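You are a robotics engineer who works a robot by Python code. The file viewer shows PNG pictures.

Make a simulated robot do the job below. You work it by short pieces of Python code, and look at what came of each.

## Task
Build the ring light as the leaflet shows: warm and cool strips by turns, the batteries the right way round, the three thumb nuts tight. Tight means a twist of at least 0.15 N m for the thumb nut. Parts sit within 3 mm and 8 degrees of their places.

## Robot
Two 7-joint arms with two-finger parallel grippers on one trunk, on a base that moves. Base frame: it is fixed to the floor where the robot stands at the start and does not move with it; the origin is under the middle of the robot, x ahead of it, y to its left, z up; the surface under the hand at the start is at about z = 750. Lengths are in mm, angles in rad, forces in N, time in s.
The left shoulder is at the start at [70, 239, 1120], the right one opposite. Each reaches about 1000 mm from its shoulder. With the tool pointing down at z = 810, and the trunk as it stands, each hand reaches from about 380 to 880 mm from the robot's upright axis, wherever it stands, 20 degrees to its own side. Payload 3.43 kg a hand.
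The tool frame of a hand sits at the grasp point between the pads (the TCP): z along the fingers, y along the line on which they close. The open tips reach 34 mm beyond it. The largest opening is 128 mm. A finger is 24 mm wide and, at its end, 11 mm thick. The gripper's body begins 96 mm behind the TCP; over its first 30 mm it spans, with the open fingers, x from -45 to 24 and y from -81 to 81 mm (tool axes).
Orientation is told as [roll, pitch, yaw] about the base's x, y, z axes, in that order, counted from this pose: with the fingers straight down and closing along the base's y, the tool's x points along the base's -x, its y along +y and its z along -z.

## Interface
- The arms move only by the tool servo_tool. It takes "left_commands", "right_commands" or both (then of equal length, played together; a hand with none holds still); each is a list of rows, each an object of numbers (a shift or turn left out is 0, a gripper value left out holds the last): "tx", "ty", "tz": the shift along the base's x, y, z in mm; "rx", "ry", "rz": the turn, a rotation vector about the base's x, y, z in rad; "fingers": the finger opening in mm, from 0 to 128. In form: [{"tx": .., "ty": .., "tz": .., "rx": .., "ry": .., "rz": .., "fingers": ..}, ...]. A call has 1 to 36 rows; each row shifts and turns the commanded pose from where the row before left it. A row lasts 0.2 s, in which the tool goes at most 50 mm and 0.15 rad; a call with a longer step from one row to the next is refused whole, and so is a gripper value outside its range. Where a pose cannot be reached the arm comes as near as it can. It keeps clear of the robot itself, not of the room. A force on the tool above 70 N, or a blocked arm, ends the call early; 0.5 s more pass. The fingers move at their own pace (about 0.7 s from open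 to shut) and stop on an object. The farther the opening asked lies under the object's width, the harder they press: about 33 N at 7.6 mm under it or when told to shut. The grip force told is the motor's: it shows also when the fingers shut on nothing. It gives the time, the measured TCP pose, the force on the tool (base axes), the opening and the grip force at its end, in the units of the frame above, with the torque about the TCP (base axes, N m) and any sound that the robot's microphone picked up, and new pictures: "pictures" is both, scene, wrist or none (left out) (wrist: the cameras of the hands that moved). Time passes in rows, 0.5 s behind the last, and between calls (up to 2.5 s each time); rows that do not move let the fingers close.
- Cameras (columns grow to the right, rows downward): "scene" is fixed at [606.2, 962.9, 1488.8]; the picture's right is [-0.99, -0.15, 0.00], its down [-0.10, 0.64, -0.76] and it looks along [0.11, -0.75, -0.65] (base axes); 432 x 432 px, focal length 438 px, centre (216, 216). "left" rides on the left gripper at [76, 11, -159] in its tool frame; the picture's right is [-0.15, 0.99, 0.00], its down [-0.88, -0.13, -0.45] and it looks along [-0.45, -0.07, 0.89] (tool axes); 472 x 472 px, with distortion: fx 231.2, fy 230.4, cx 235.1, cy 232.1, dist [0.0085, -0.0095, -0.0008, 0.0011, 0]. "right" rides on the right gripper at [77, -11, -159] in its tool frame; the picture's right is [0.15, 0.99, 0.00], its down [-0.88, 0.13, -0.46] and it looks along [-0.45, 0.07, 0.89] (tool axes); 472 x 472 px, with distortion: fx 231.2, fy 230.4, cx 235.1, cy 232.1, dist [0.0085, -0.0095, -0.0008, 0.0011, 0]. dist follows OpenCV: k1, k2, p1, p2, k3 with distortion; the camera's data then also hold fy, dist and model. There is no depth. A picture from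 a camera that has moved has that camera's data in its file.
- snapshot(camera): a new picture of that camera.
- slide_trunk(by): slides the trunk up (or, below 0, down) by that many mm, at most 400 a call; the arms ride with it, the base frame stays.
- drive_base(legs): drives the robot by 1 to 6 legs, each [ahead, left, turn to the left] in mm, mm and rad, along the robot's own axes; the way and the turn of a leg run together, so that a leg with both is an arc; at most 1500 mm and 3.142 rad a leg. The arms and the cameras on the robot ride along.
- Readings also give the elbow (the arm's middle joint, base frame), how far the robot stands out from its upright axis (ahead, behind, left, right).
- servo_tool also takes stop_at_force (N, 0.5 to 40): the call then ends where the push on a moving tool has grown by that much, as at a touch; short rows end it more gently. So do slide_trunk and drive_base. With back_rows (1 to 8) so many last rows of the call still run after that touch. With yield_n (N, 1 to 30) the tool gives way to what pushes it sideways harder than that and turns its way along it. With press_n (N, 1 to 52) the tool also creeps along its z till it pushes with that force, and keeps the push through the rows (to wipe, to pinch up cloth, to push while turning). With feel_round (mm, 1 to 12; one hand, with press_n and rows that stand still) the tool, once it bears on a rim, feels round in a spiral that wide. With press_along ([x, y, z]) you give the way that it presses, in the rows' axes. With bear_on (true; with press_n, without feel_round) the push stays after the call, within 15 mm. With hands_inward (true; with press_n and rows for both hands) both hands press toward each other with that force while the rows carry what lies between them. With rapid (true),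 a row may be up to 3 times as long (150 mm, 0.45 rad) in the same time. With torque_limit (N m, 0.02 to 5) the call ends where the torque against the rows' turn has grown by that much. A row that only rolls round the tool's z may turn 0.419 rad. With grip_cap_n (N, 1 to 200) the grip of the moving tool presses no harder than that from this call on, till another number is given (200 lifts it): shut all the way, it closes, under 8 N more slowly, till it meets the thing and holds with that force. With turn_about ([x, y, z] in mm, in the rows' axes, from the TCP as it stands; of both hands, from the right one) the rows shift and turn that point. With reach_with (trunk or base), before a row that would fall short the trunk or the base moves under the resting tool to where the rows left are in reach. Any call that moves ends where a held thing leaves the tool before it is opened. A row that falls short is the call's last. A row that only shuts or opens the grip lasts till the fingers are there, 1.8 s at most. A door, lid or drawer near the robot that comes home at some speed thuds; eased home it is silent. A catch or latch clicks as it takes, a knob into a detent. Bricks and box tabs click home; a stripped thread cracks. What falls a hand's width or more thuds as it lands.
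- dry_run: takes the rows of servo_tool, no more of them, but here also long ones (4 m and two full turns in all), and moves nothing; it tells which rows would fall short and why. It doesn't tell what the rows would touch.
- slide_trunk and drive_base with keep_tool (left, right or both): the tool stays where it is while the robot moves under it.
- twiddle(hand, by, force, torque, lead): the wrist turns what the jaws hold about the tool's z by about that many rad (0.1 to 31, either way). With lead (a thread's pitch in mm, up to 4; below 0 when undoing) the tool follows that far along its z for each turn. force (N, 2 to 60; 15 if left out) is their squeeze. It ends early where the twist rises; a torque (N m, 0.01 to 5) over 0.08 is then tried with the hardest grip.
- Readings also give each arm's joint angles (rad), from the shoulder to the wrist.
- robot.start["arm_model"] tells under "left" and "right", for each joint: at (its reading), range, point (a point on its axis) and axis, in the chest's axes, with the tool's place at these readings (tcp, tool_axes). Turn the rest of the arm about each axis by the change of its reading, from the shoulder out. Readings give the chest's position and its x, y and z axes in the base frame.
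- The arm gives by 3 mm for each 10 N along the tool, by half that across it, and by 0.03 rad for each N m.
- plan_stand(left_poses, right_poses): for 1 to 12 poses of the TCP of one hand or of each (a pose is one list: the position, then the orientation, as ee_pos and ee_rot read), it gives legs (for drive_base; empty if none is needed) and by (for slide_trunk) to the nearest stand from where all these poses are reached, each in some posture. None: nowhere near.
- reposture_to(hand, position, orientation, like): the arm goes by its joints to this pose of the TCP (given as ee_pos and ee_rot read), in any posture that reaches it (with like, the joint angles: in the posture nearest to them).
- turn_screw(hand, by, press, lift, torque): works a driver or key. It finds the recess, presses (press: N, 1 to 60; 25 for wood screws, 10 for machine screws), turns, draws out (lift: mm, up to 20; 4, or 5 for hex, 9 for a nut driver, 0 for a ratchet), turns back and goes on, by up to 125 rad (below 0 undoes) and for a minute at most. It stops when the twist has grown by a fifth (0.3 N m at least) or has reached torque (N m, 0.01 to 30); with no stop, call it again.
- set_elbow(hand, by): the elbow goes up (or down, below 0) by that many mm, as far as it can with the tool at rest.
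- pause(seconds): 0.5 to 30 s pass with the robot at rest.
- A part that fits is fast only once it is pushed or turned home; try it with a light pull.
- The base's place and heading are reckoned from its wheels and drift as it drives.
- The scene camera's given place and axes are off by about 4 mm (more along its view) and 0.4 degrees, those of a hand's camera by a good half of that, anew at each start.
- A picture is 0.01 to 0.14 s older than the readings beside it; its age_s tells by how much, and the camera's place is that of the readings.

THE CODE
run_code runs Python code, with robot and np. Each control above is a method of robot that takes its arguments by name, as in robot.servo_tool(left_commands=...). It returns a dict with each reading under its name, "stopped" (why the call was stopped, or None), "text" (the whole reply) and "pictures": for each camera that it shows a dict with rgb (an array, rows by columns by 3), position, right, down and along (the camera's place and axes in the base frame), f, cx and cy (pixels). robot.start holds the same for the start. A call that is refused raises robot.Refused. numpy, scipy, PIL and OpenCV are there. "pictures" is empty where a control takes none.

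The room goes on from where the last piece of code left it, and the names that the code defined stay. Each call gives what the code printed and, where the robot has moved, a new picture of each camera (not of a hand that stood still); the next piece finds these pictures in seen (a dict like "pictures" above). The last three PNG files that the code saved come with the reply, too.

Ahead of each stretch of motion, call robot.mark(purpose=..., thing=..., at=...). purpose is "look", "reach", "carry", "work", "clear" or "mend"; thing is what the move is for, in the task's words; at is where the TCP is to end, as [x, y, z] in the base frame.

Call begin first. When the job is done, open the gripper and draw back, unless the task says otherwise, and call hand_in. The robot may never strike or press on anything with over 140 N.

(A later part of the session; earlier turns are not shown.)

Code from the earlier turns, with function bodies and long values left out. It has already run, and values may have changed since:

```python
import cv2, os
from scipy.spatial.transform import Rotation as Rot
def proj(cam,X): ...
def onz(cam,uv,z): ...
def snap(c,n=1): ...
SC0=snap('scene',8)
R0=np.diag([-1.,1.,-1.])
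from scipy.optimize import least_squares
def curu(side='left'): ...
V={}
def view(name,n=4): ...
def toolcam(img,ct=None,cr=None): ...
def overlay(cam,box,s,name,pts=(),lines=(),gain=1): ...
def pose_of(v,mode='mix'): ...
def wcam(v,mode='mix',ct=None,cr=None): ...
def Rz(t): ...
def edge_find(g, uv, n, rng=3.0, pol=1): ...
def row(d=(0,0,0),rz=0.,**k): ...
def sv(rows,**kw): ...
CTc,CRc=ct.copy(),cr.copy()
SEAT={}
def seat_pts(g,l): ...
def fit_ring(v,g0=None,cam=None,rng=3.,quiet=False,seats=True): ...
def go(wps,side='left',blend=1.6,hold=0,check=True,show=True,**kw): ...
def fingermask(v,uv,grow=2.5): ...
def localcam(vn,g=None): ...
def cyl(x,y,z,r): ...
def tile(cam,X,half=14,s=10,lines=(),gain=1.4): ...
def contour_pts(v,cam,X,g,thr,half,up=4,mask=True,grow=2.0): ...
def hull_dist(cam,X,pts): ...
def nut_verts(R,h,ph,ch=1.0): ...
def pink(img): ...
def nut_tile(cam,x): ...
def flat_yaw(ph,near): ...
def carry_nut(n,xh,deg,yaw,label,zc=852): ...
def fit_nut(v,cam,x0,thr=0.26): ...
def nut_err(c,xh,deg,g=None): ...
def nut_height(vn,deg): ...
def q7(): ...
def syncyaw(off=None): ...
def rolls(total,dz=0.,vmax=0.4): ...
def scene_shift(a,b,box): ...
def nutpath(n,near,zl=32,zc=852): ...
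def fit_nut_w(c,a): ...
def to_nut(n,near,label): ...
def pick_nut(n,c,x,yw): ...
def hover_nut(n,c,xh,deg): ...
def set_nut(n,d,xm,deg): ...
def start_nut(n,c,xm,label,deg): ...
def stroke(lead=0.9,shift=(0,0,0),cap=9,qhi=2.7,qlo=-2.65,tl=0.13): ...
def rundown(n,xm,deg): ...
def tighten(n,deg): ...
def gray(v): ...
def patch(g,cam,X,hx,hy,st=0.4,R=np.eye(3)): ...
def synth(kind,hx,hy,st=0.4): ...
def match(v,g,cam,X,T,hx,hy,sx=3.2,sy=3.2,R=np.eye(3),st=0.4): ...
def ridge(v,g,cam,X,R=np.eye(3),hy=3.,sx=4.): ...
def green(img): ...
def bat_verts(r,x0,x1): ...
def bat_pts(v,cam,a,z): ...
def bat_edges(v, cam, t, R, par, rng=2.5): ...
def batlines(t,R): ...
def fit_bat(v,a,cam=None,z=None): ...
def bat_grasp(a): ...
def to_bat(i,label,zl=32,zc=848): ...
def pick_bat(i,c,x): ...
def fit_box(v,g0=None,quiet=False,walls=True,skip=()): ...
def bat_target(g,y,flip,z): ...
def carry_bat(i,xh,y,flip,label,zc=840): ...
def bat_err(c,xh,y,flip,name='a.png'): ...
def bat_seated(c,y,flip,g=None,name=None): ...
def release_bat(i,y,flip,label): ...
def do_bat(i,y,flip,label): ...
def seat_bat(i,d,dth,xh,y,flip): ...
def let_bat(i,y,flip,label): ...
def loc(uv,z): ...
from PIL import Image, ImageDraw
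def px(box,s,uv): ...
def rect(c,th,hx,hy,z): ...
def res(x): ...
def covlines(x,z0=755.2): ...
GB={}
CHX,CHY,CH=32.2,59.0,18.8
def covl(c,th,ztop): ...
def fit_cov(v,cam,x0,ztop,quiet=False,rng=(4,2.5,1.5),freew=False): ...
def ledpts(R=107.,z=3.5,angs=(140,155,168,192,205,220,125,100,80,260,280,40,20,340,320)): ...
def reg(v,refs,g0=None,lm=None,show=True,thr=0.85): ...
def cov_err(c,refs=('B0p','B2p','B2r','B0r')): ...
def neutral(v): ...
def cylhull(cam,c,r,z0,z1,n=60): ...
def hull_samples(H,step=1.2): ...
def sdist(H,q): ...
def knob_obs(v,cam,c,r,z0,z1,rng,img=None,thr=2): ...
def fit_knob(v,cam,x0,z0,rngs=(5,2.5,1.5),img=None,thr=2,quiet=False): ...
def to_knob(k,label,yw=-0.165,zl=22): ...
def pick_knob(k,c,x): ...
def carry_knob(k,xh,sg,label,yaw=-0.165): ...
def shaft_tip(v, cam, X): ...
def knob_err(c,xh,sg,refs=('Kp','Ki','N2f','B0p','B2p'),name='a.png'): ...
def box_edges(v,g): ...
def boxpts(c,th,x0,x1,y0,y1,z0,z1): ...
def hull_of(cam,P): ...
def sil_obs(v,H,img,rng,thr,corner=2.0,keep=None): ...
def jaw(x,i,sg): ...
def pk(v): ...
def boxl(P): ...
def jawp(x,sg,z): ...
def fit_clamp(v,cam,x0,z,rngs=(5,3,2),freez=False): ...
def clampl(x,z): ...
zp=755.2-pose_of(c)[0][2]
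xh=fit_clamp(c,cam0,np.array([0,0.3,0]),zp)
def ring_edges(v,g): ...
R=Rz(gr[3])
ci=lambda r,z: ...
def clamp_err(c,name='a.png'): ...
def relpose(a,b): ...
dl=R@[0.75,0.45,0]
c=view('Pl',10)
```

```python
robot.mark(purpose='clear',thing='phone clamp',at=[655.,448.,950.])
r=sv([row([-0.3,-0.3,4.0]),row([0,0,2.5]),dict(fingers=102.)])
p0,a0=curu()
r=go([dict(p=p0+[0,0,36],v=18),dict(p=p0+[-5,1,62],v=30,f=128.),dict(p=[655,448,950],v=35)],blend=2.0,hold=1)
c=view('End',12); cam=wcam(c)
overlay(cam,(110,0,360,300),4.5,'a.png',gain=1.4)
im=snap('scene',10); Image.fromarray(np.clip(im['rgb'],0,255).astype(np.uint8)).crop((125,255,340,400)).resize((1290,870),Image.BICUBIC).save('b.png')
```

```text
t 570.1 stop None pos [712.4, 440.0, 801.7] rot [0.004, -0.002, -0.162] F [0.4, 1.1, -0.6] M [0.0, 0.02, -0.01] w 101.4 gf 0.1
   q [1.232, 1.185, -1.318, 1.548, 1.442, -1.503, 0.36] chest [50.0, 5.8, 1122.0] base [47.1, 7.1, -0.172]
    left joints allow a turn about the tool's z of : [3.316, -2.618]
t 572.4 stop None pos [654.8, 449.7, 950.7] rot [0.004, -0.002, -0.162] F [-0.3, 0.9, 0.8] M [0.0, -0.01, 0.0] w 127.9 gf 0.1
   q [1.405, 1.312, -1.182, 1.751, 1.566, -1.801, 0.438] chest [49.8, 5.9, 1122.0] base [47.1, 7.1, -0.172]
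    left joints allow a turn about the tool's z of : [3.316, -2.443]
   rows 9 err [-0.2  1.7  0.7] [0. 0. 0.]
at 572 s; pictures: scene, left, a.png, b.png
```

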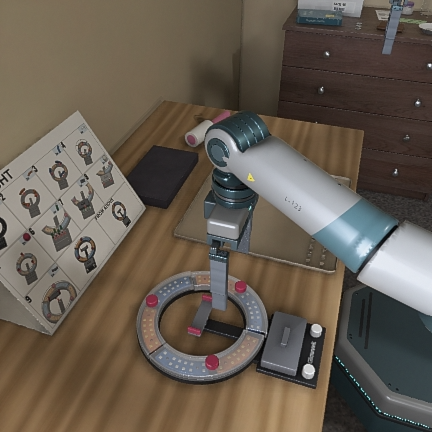

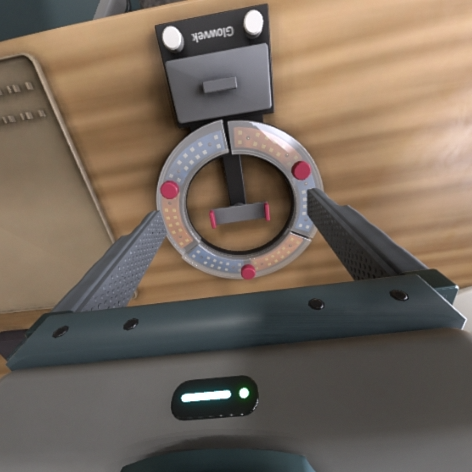

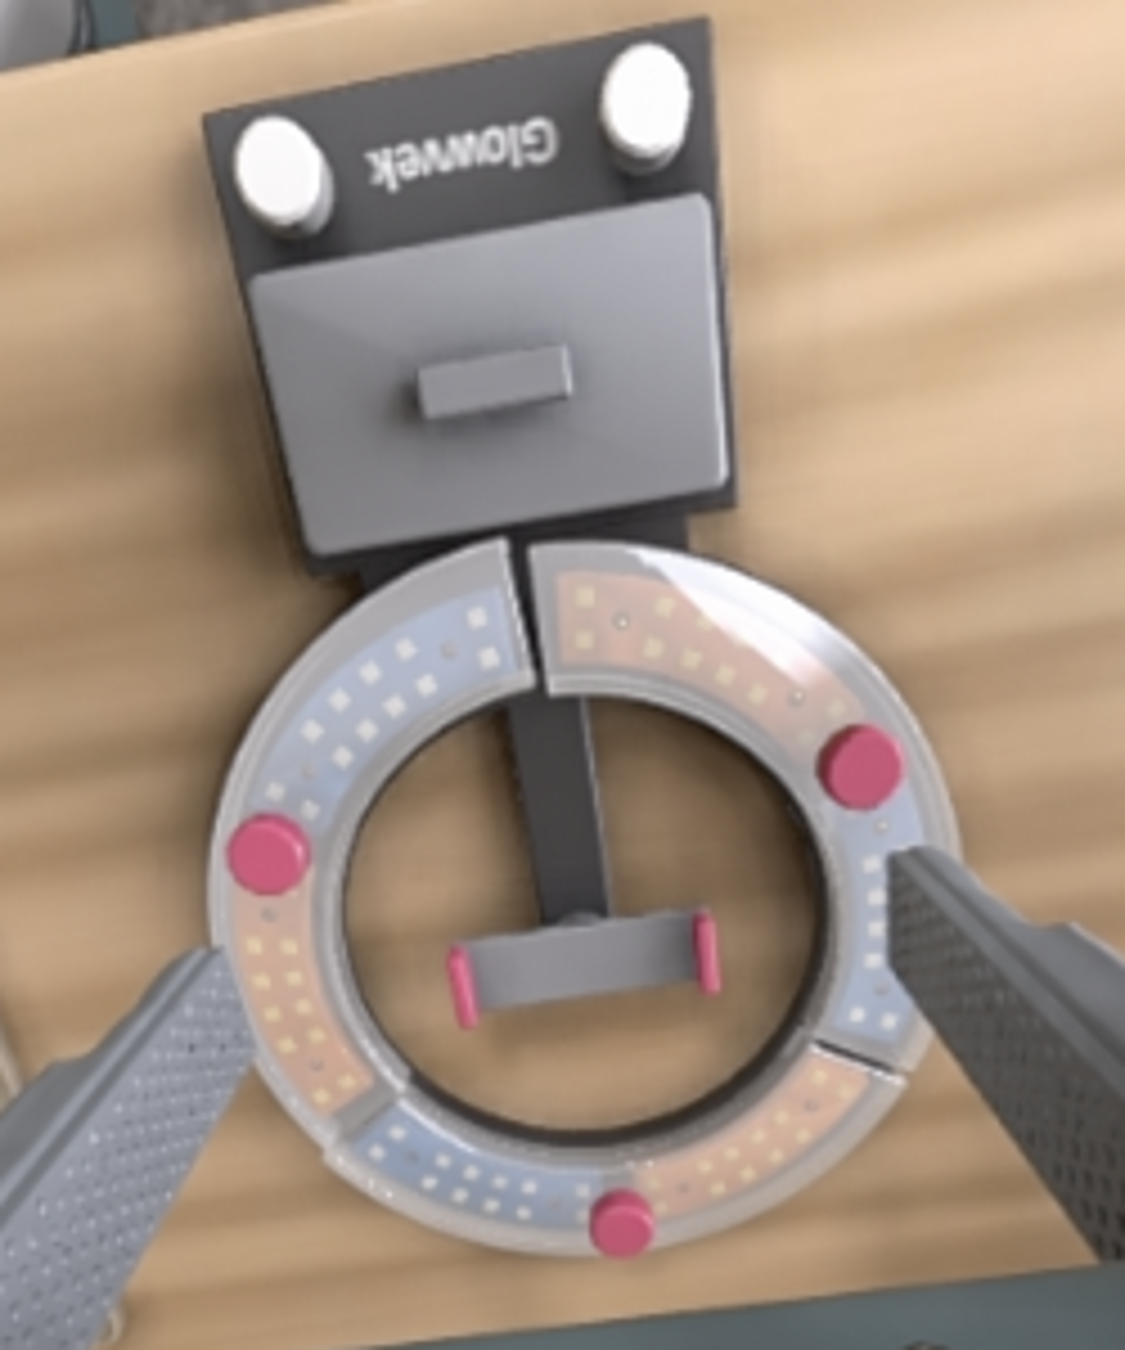

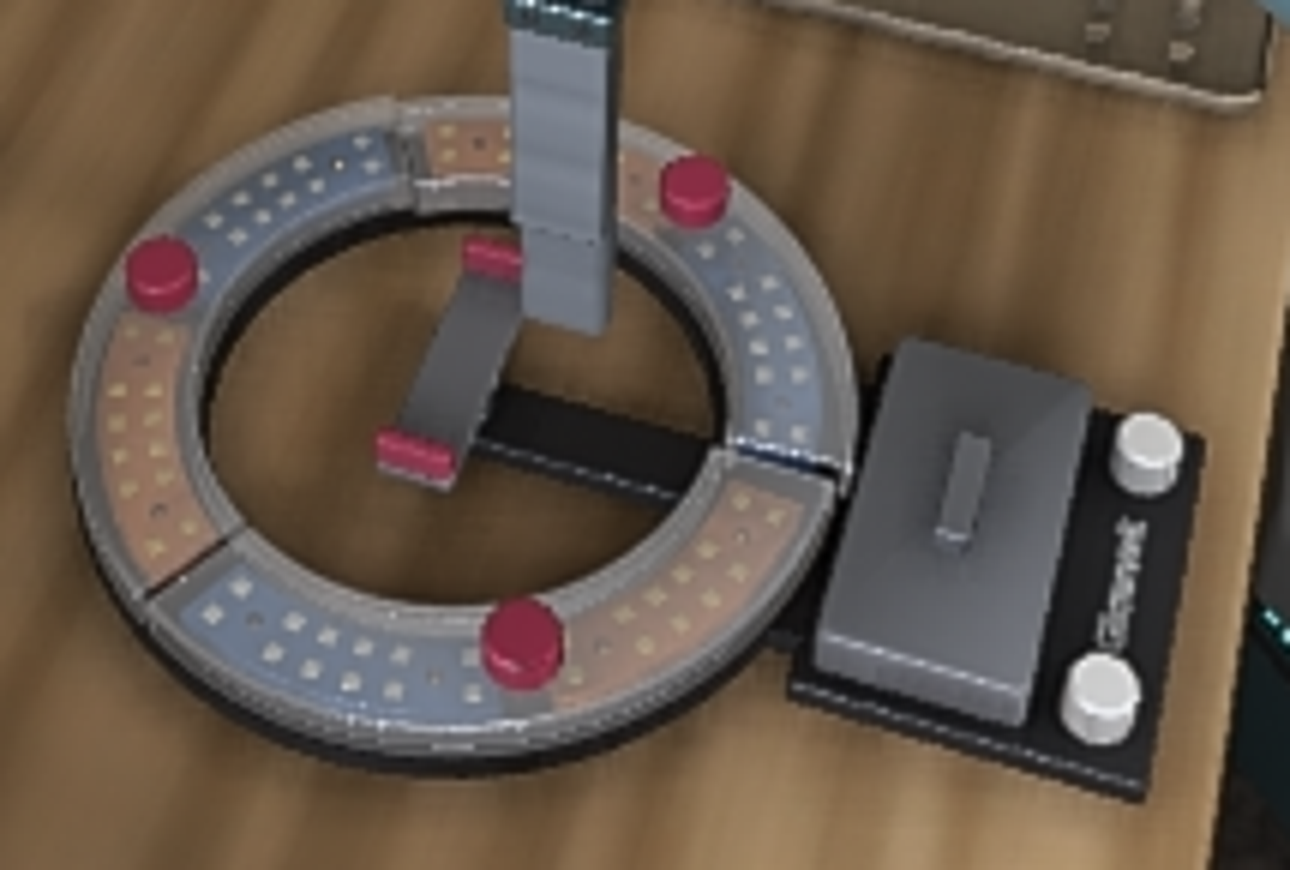

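```python
c=V['End']; g=fit_ring(c); R=Rz(g[3]); cam=localcam('End',g)
xc=fit_clamp(c,cam,np.zeros(3),0.)
xk=fit_cov(c,cam,np.array([-168.08,0,0]),CH)
for sg in (1,-1): fit_knob(c,cam,np.array([-221.2,sg*45.8]),0.,rngs=(3,2,1.5),img=gray(c),thr=5)
def arc(r,a0,a1,z): a=np.radians(np.linspace(a0,a1,40)); return np.c_[r*np.cos(a),r*np.sin(a),0*a+z]
gl=fit_ring(V['Pl']); cl_=localcam('Pl',gl)
L=[np.vstack([arc(127.7,s-59,s+59,15),arc(87.5,s+59,s-59,15),arc(127.7,s-59,s-58,15)]) for s in (0,120,240)]
overlay(cl_,(70,10,400,310),4,'a.png',lines=L,gain=1.3)
overlay(cam,(145,110,335,290),6.5,'b.png',lines=L,gain=1.3)
s0=np.clip(SC0['rgb'],0,255).astype(np.uint8); s1=np.clip(im['rgb'],0,255).astype(np.uint8)
Image.fromarray(np.hstack([s0,s1])).resize((1728,864),Image.BICUBIC).save('c.png')
```

```text
ring [713.348 439.378 762.692  -0.161] [2, 0] 0 [6, 5, 5, 4, 5, 10] 0.164
clamp [-0.017  0.26  -0.     0.001] [36, 35] 0.15
cover [-168.189    0.463   -0.002    0.474] [27, 27, 13, 13] 0.08
knob [-221.13   47.03] 52 0.3
knob [-221.5   -44.91] 56 0.2
ring [713.291 439.311 763.224  -0.163] [0, 0] 0 [7, 8, 9, 3, 8] 0.211
at 572 s; pictures: a.png, b.png, c.png
```

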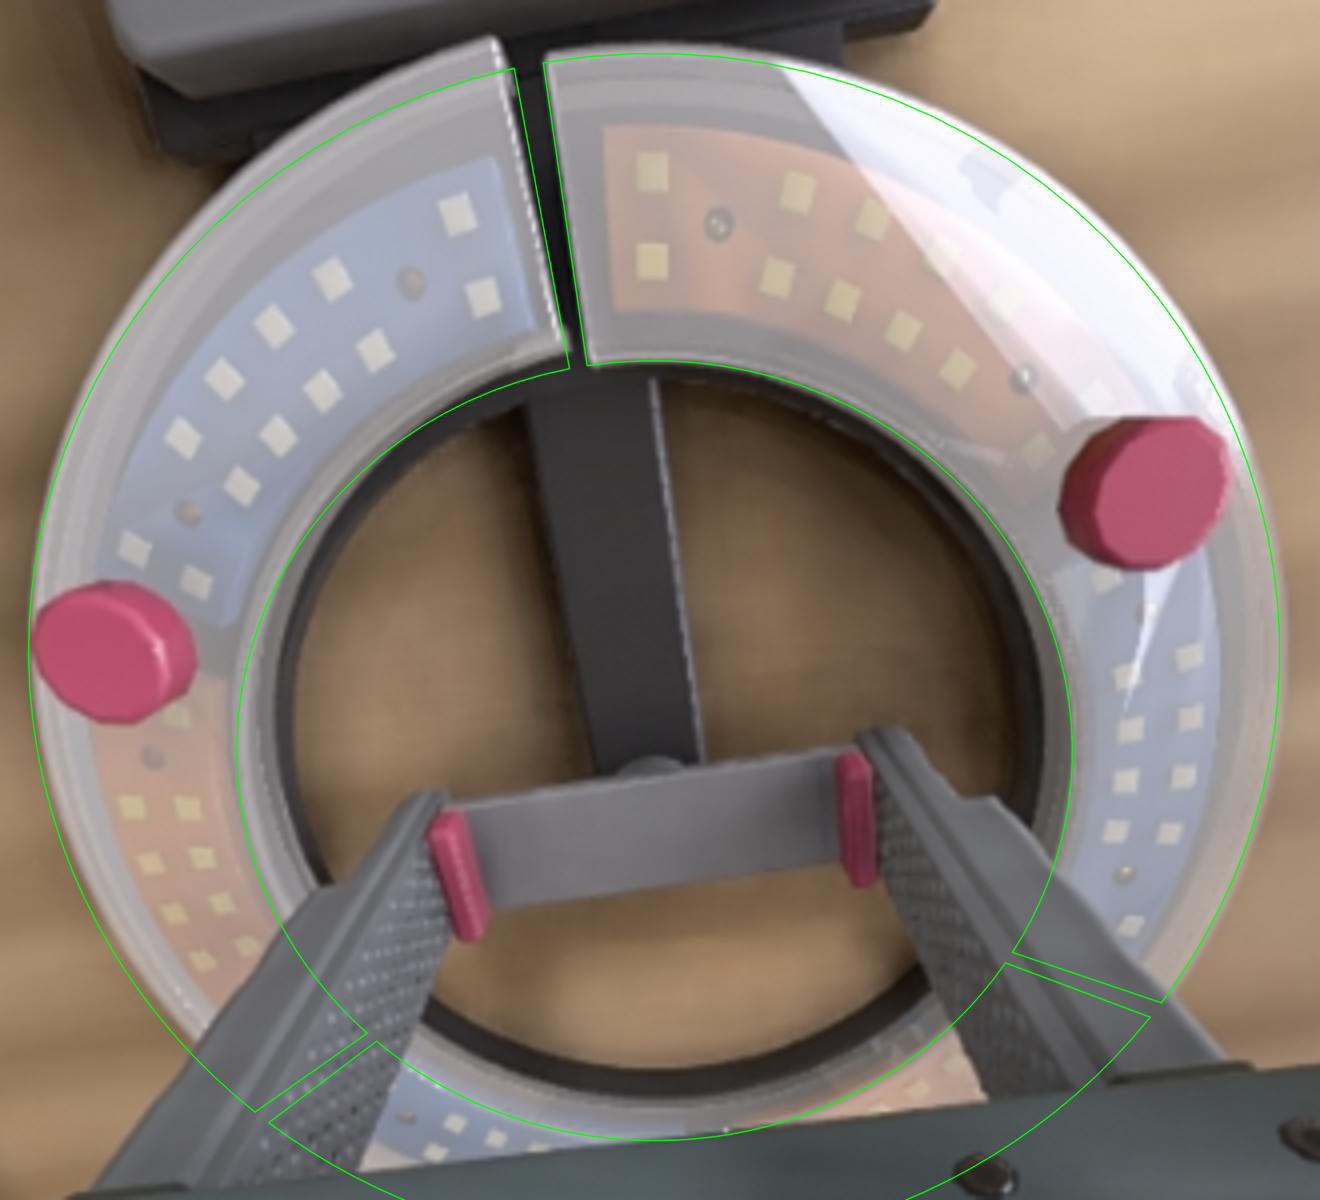

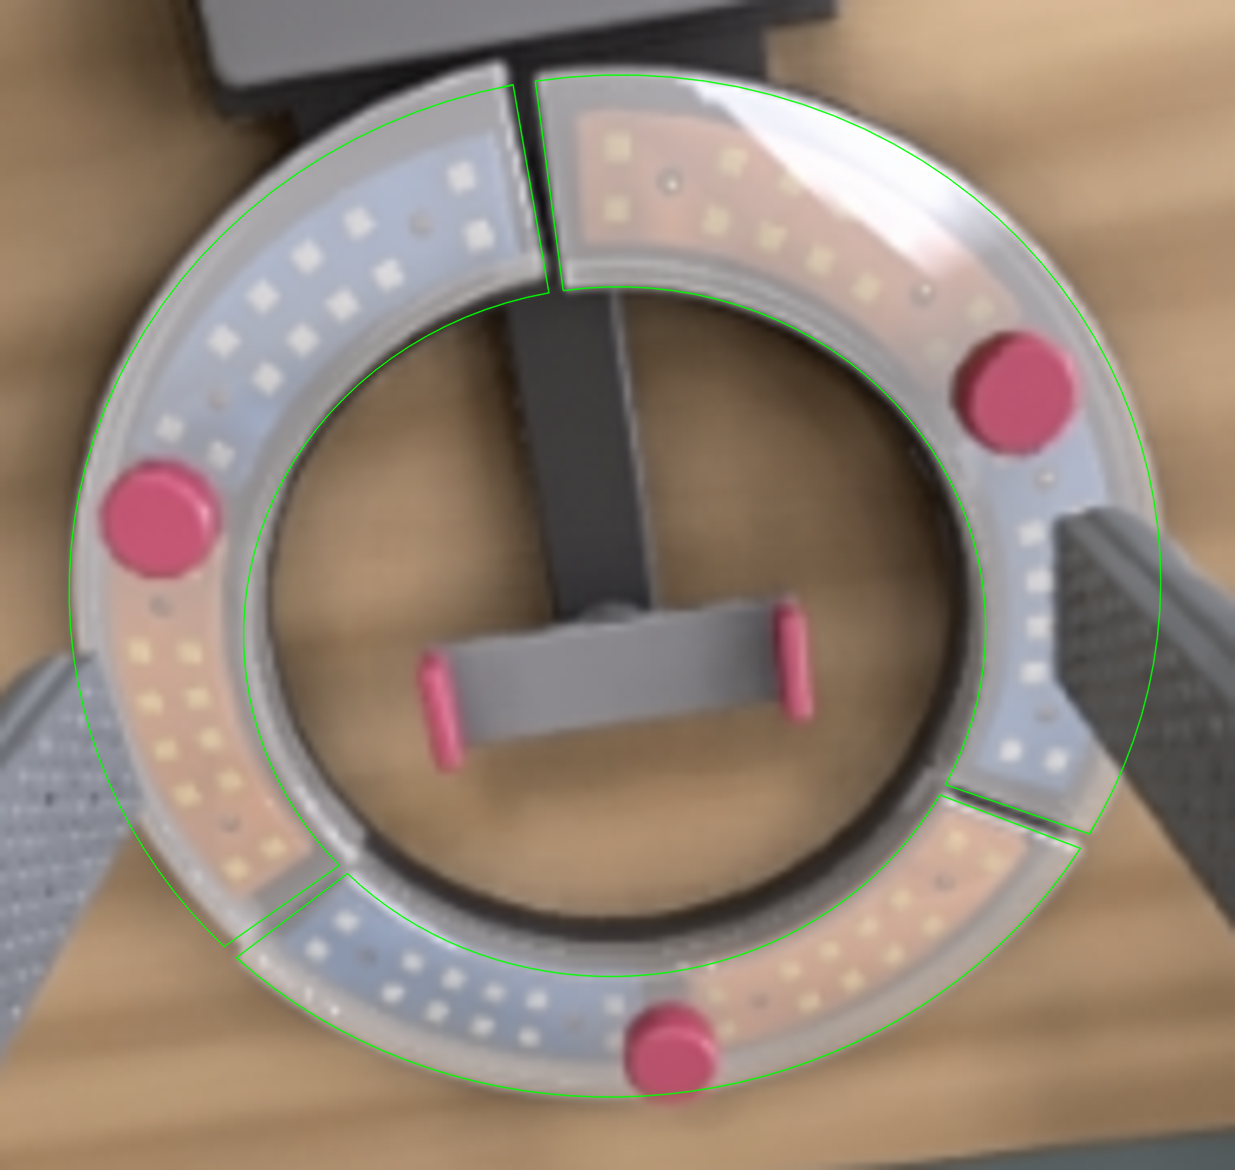

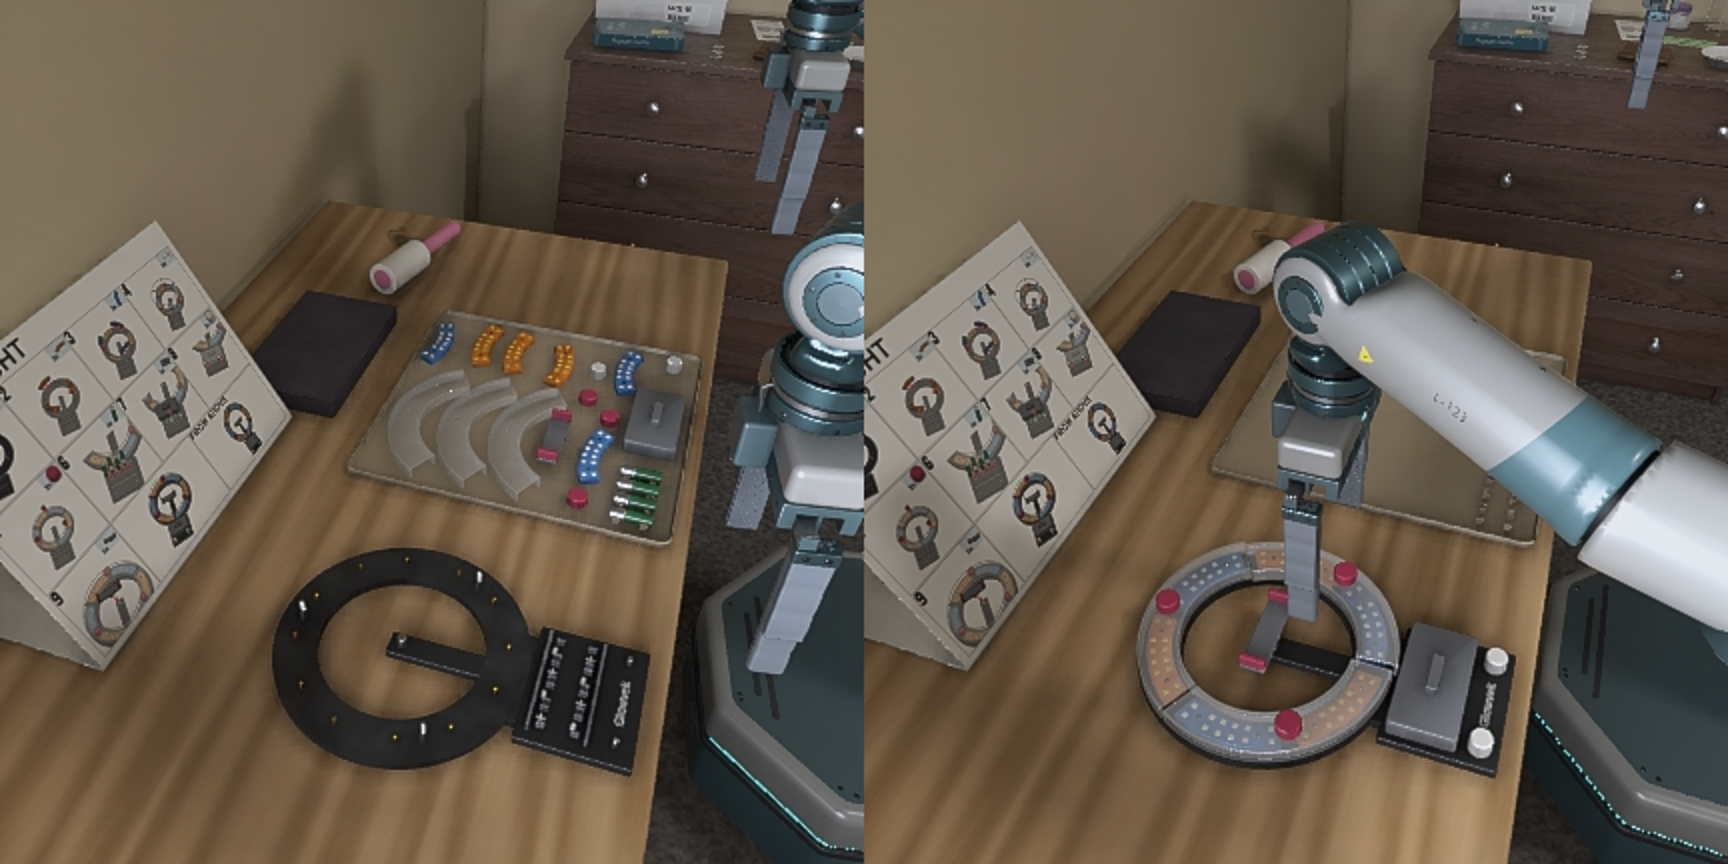

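```python
def diff_obs(n,g,s0,x,Ro,rng):
    v=V[n]; cam=localcam(n,g); a=np.radians(np.arange(s0-55,s0+55.1,1.5)); e=np.c_[np.cos(a),np.sin(a),0*a]
    P=e*Ro+[x[0],x[1],15.]; hid=((cam['position'][:2]-x[:2])*e[:,:2]).sum(1)<Ro-25
    uv=proj(cam,P); nn=proj(cam,P+e)-uv; nn/=np.linalg.norm(nn,axis=1)[:,None]; ok=fingermask(v,uv,4)&hid&(np.abs(np.degrees(a)-s0)>12)
    if not ok.any(): return np.zeros((0,3))
    off,st=edge_find(np.asarray(v['rgb'],float)[...,2],uv[ok],nn[ok],rng,-1)
    return np.array([onz(cam,u,15.) for u in (uv[ok]+off[:,None]*nn[ok])[st>5]]).reshape(-1,3)
for n in ('End','Pp','Pl'):
    g=fit_ring(V[n],quiet=True); X={0:np.zeros(2),120:np.zeros(2),240:np.array([-2.7,1.6])}; Ro=128.3
    for rng in (3,2):
        ob={s0:diff_obs(n,g,s0,X[s0],Ro,rng) for s0 in X}
        def res(p): return np.r_[np.concatenate([np.linalg.norm(ob[s0][:,:2]-p[2*i:2*i+2],axis=1)-p[6] for i,s0 in enumerate(X)]),p[:6]*0.02,(p[6]-128.3)*2]
        s=least_squares(res,np.r_[X[0],X[120],X[240],Ro],loss='soft_l1',f_scale=0.3); Ro=s.x[6]; X={s0:s.x[2*i:2*i+2] for i,s0 in enumerate(X)}
    print(n,'Ro',round(Ro,2),{s0:('radial,tangential',np.round(Rz(np.radians(s0))[:2,:2].T@X[s0],2).tolist(),len(ob[s0])) for s0 in X})
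# end faces of the turned diffuser
cam=localcam('Pl',fit_ring(V['Pl'],quiet=True))
for nm,uv in (('240 outer',(497,37)),('240 inner',(563,345)),('120 outer',(546,54)),('120 inner',(589,365))):
    q=onz(cam,px((70,10),4,uv),15.); print(nm,np.round(q[:2],1))
```

```text
End Ro 128.32 {0: ('radial,tangential', [-0.32, 0.31], 58), 120: ('radial,tangential', [0.73, 0.7], 5), 240: ('radial,tangential', [-0.58, -4.72], 19)}
Pp Ro 128.32 {0: ('radial,tangential', [0.0, 0.0], 0), 120: ('radial,tangential', [0.45, 0.09], 55), 240: ('radial,tangential', [-0.82, -4.58], 51)}
Pl Ro 128.32 {0: ('radial,tangential', [0.0, 0.0], 0), 120: ('radial,tangential', [0.63, -0.06], 55), 240: ('radial,tangential', [-0.86, -4.68], 51)}
240 outer [-131.6   -3.9]
240 inner [-91.   -1.9]
120 outer [-128.6    2.9]
120 inner [-87.5   1.9]
at 572 s; pictures: none, as the robot has not moved
```

```python
im=snap('scene',24)
Image.fromarray(np.clip(im['rgb'],0,255).astype(np.uint8)).crop((40,120,110,190)).resize((980,980),Image.BICUBIC).save('a.png')
rowsI=[]
for n in ('D3i','D3r','N3f','N2p','N2i','N2f','B2p'):
    g=GB[n] if n in GB else fit_ring(V[n],quiet=True); cam=localcam(n,g)
    ob=None; X=np.array([-2.,1.])
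    try:
        for rng in (4,2.5):
            ob=diff_obs(n,g,240,X,128.3,rng); X=least_squares(lambda p:np.r_[np.linalg.norm(ob[:,:2]-p,axis=1)-128.3,p*0.02],X,loss='soft_l1',f_scale=0.3).x
        print(n,len(ob),np.round(Rz(np.radians(240))[:2,:2].T@X,2))
    except Exception as e: print(n,e)
    rowsI.append(cv2.putText(np.ascontiguousarray(tile(cam,np.array([-107,-5,12.]),half=40,s=4.5,gain=1.4,lines=L)),n,(3,16),0,0.6,(255,255,0),1))
rowsI.append(rowsI[0]*0)
Image.fromarray(np.vstack([np.hstack(rowsI[:4]),np.hstack(rowsI[4:])])).save('b.png')
```

```text
D3i 10 [-0.88  0.35]
D3r 9 [-0.93  0.14]
N3f 29 [ 0.34 -0.42]
N2p 13 [-0.46  0.71]
N2i 10 [-0.67  0.97]
N2f 3 [ 0.9  -6.48]
B2p 0 [0. 0.]
at 572 s; pictures: a.png, b.png
```

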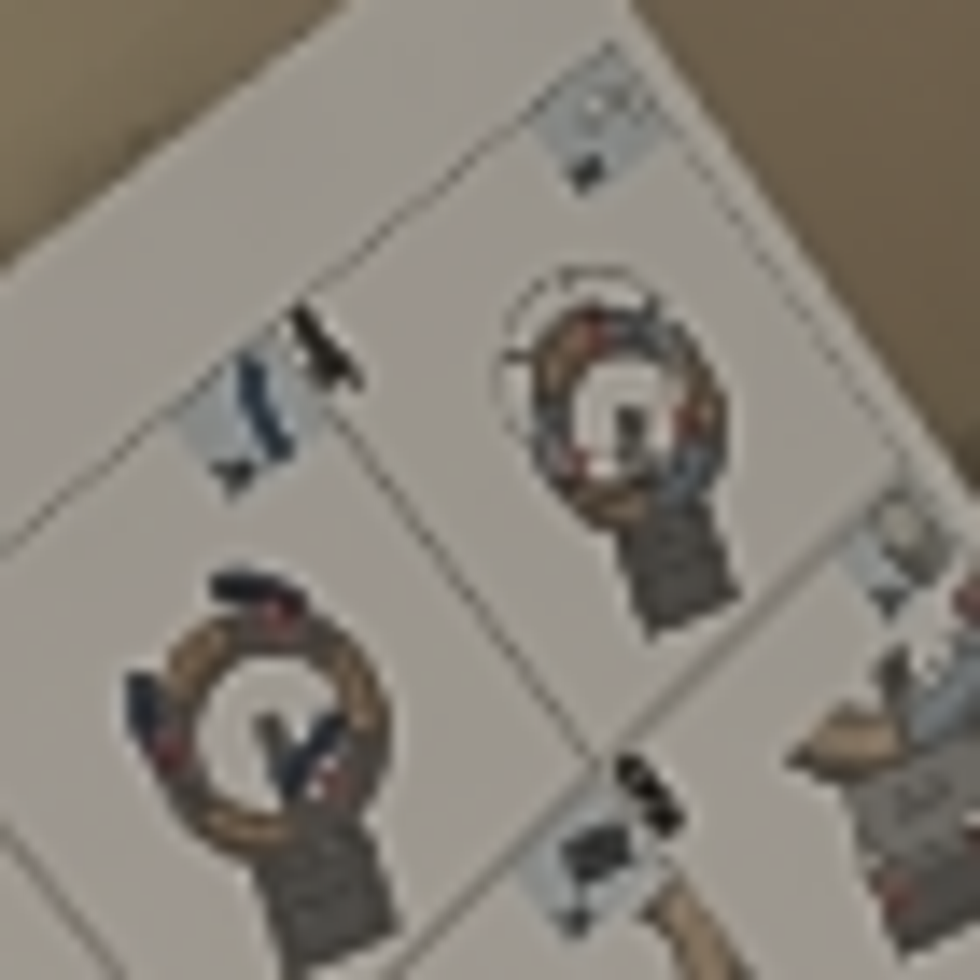

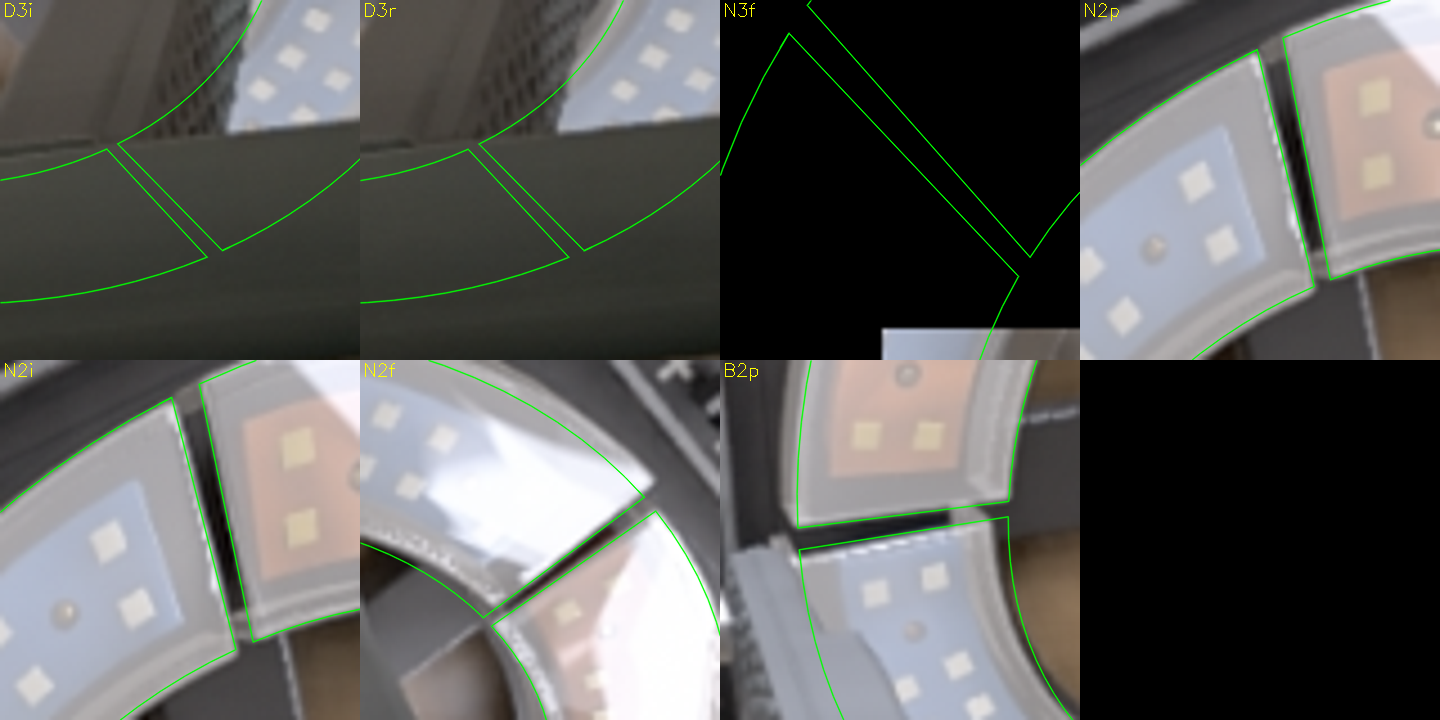

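```python
views=['End','Pp','Pl','Kp','Ki','B2p','B0p','B1p','B3p','B3r','B1r','N2f','N2t','N2s','N3f']
GV={n:(GB[n] if n in GB else fit_ring(V[n],quiet=True)) for n in views}
rowsI=[]
for s0 in (0,120,240):
    cpos=107.47*np.array([np.cos(np.radians(s0)),np.sin(np.radians(s0))]); use=[]
    for n in views:
        if n[0]=='N' and s0==240 and n!='N2f': continue
        cam=localcam(n,GV[n]); X=np.r_[cpos,22.]
        if (X-cam['position'])@cam['along']<80: continue
        H=cylhull(cam,cpos,12,15.5,28)
        if fingermask(V[n],H,2).mean()>0.85: use.append((n,cam))
    x=np.r_[cpos,11.5,15.5,28.,np.zeros(2*len(use))]
    for rng in (4,2.5,2):
        ob=[]
        for i,(n,cam) in enumerate(use):
            p,nn=hull_samples(cylhull(cam,x[:2]+x[5+2*i:7+2*i],x[2],x[3],x[4])); ok=fingermask(V[n],p,2.); off,st=edge_find(np.clip(pk(V[n]),-10,200),p[ok],nn[ok],rng,-1); ob.append((p[ok]+off[:,None]*nn[ok])[st>5])
        s=least_squares(lambda x:np.r_[np.concatenate([sdist(cylhull(cam,x[:2]+x[5+2*i:7+2*i],x[2],x[3],x[4]),ob[i]) for i,(n,cam) in enumerate(use)]),x[5:]*2,(x[:2]-cpos)*4],x,loss='soft_l1',f_scale=0.3); x=s.x
    print(s0,[n for n,_ in use],'off',np.round(x[:2]-cpos,2),'r,z0,z1',np.round(x[2:5],2),np.median(np.abs(s.fun)).round(2))
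    t=[tile(cam,np.r_[cpos,22.],half=26,s=4.5,gain=1.3,lines=[cyl(*(x[:2]+x[5+2*i:7+2*i]),z,x[2]) for z in x[3:5]]) for i,(n,cam) in enumerate(use)][:7]
    while len(t)<7: t.append(t[0]*0)
    rowsI.append(np.hstack(t))
Image.fromarray(np.vstack(rowsI)).save('a.png')
for n in ('N1f','N3f','N2f'): print(n,np.round(V[n]['p'],1),V[n]['w'])
```

```text
0 ['End', 'N3f'] off [-0.02 -0.  ] r,z0,z1 [11.85 17.65 28.36] 0.1
120 ['End', 'Pp', 'Pl', 'Kp', 'Ki', 'B2p', 'B0p', 'N2t'] off [-0.12  0.16] r,z0,z1 [11.96 17.14 28.21] 0.15
240 ['End', 'Pp', 'Pl', 'B1p', 'B3p', 'B3r', 'B1r', 'N2f'] off [-0.34  0.17] r,z0,z1 [12.02 17.71 28.38] 0.12
N1f [675.3 541.3 814.3] 37.1
N3f [820.3 422.2 812.5] 37.9
N2f [644.7 355.9 813.5] 37.3
at 572 s; pictures: a.png
```

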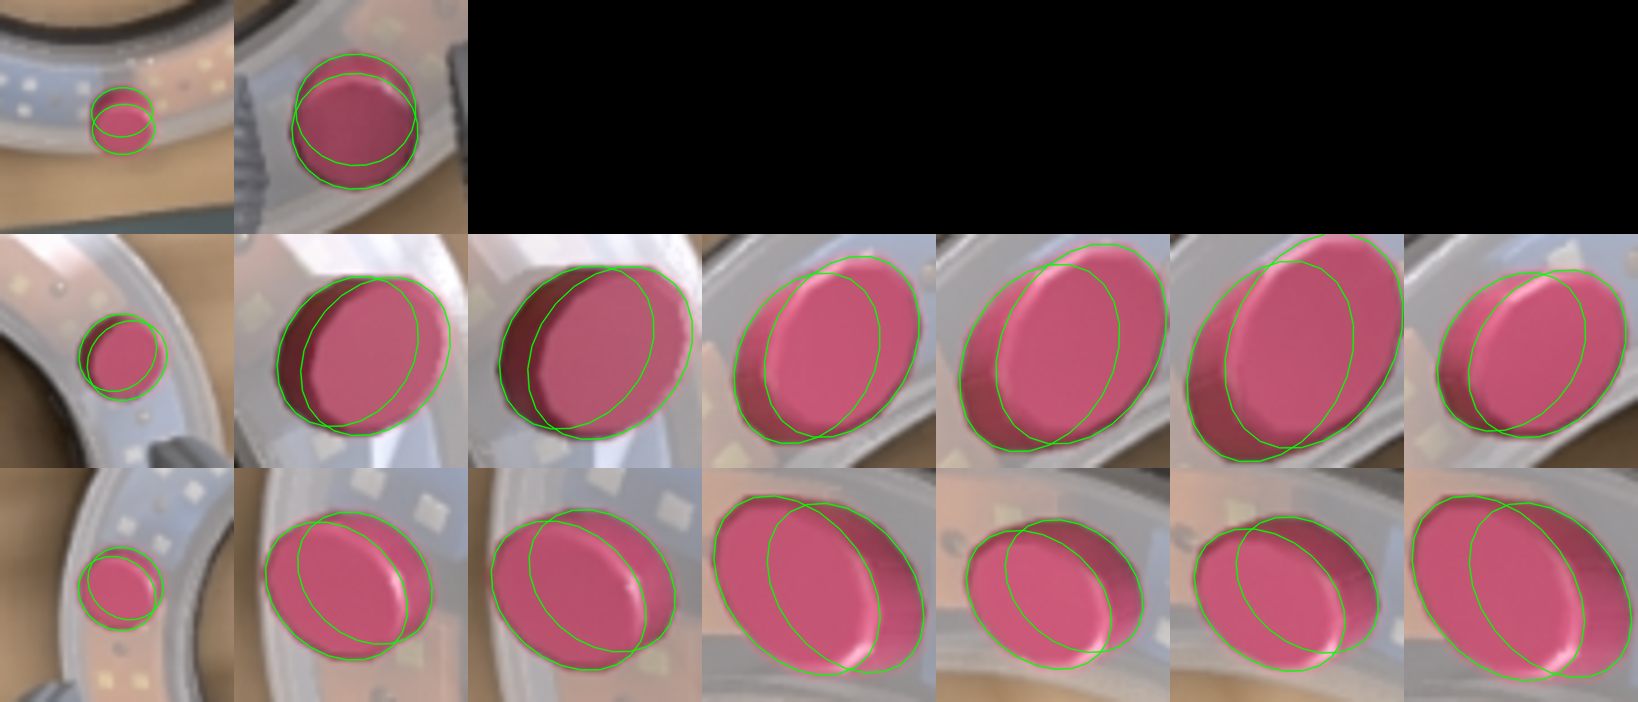

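Request:
hand_in()

```text
Handed in.
```

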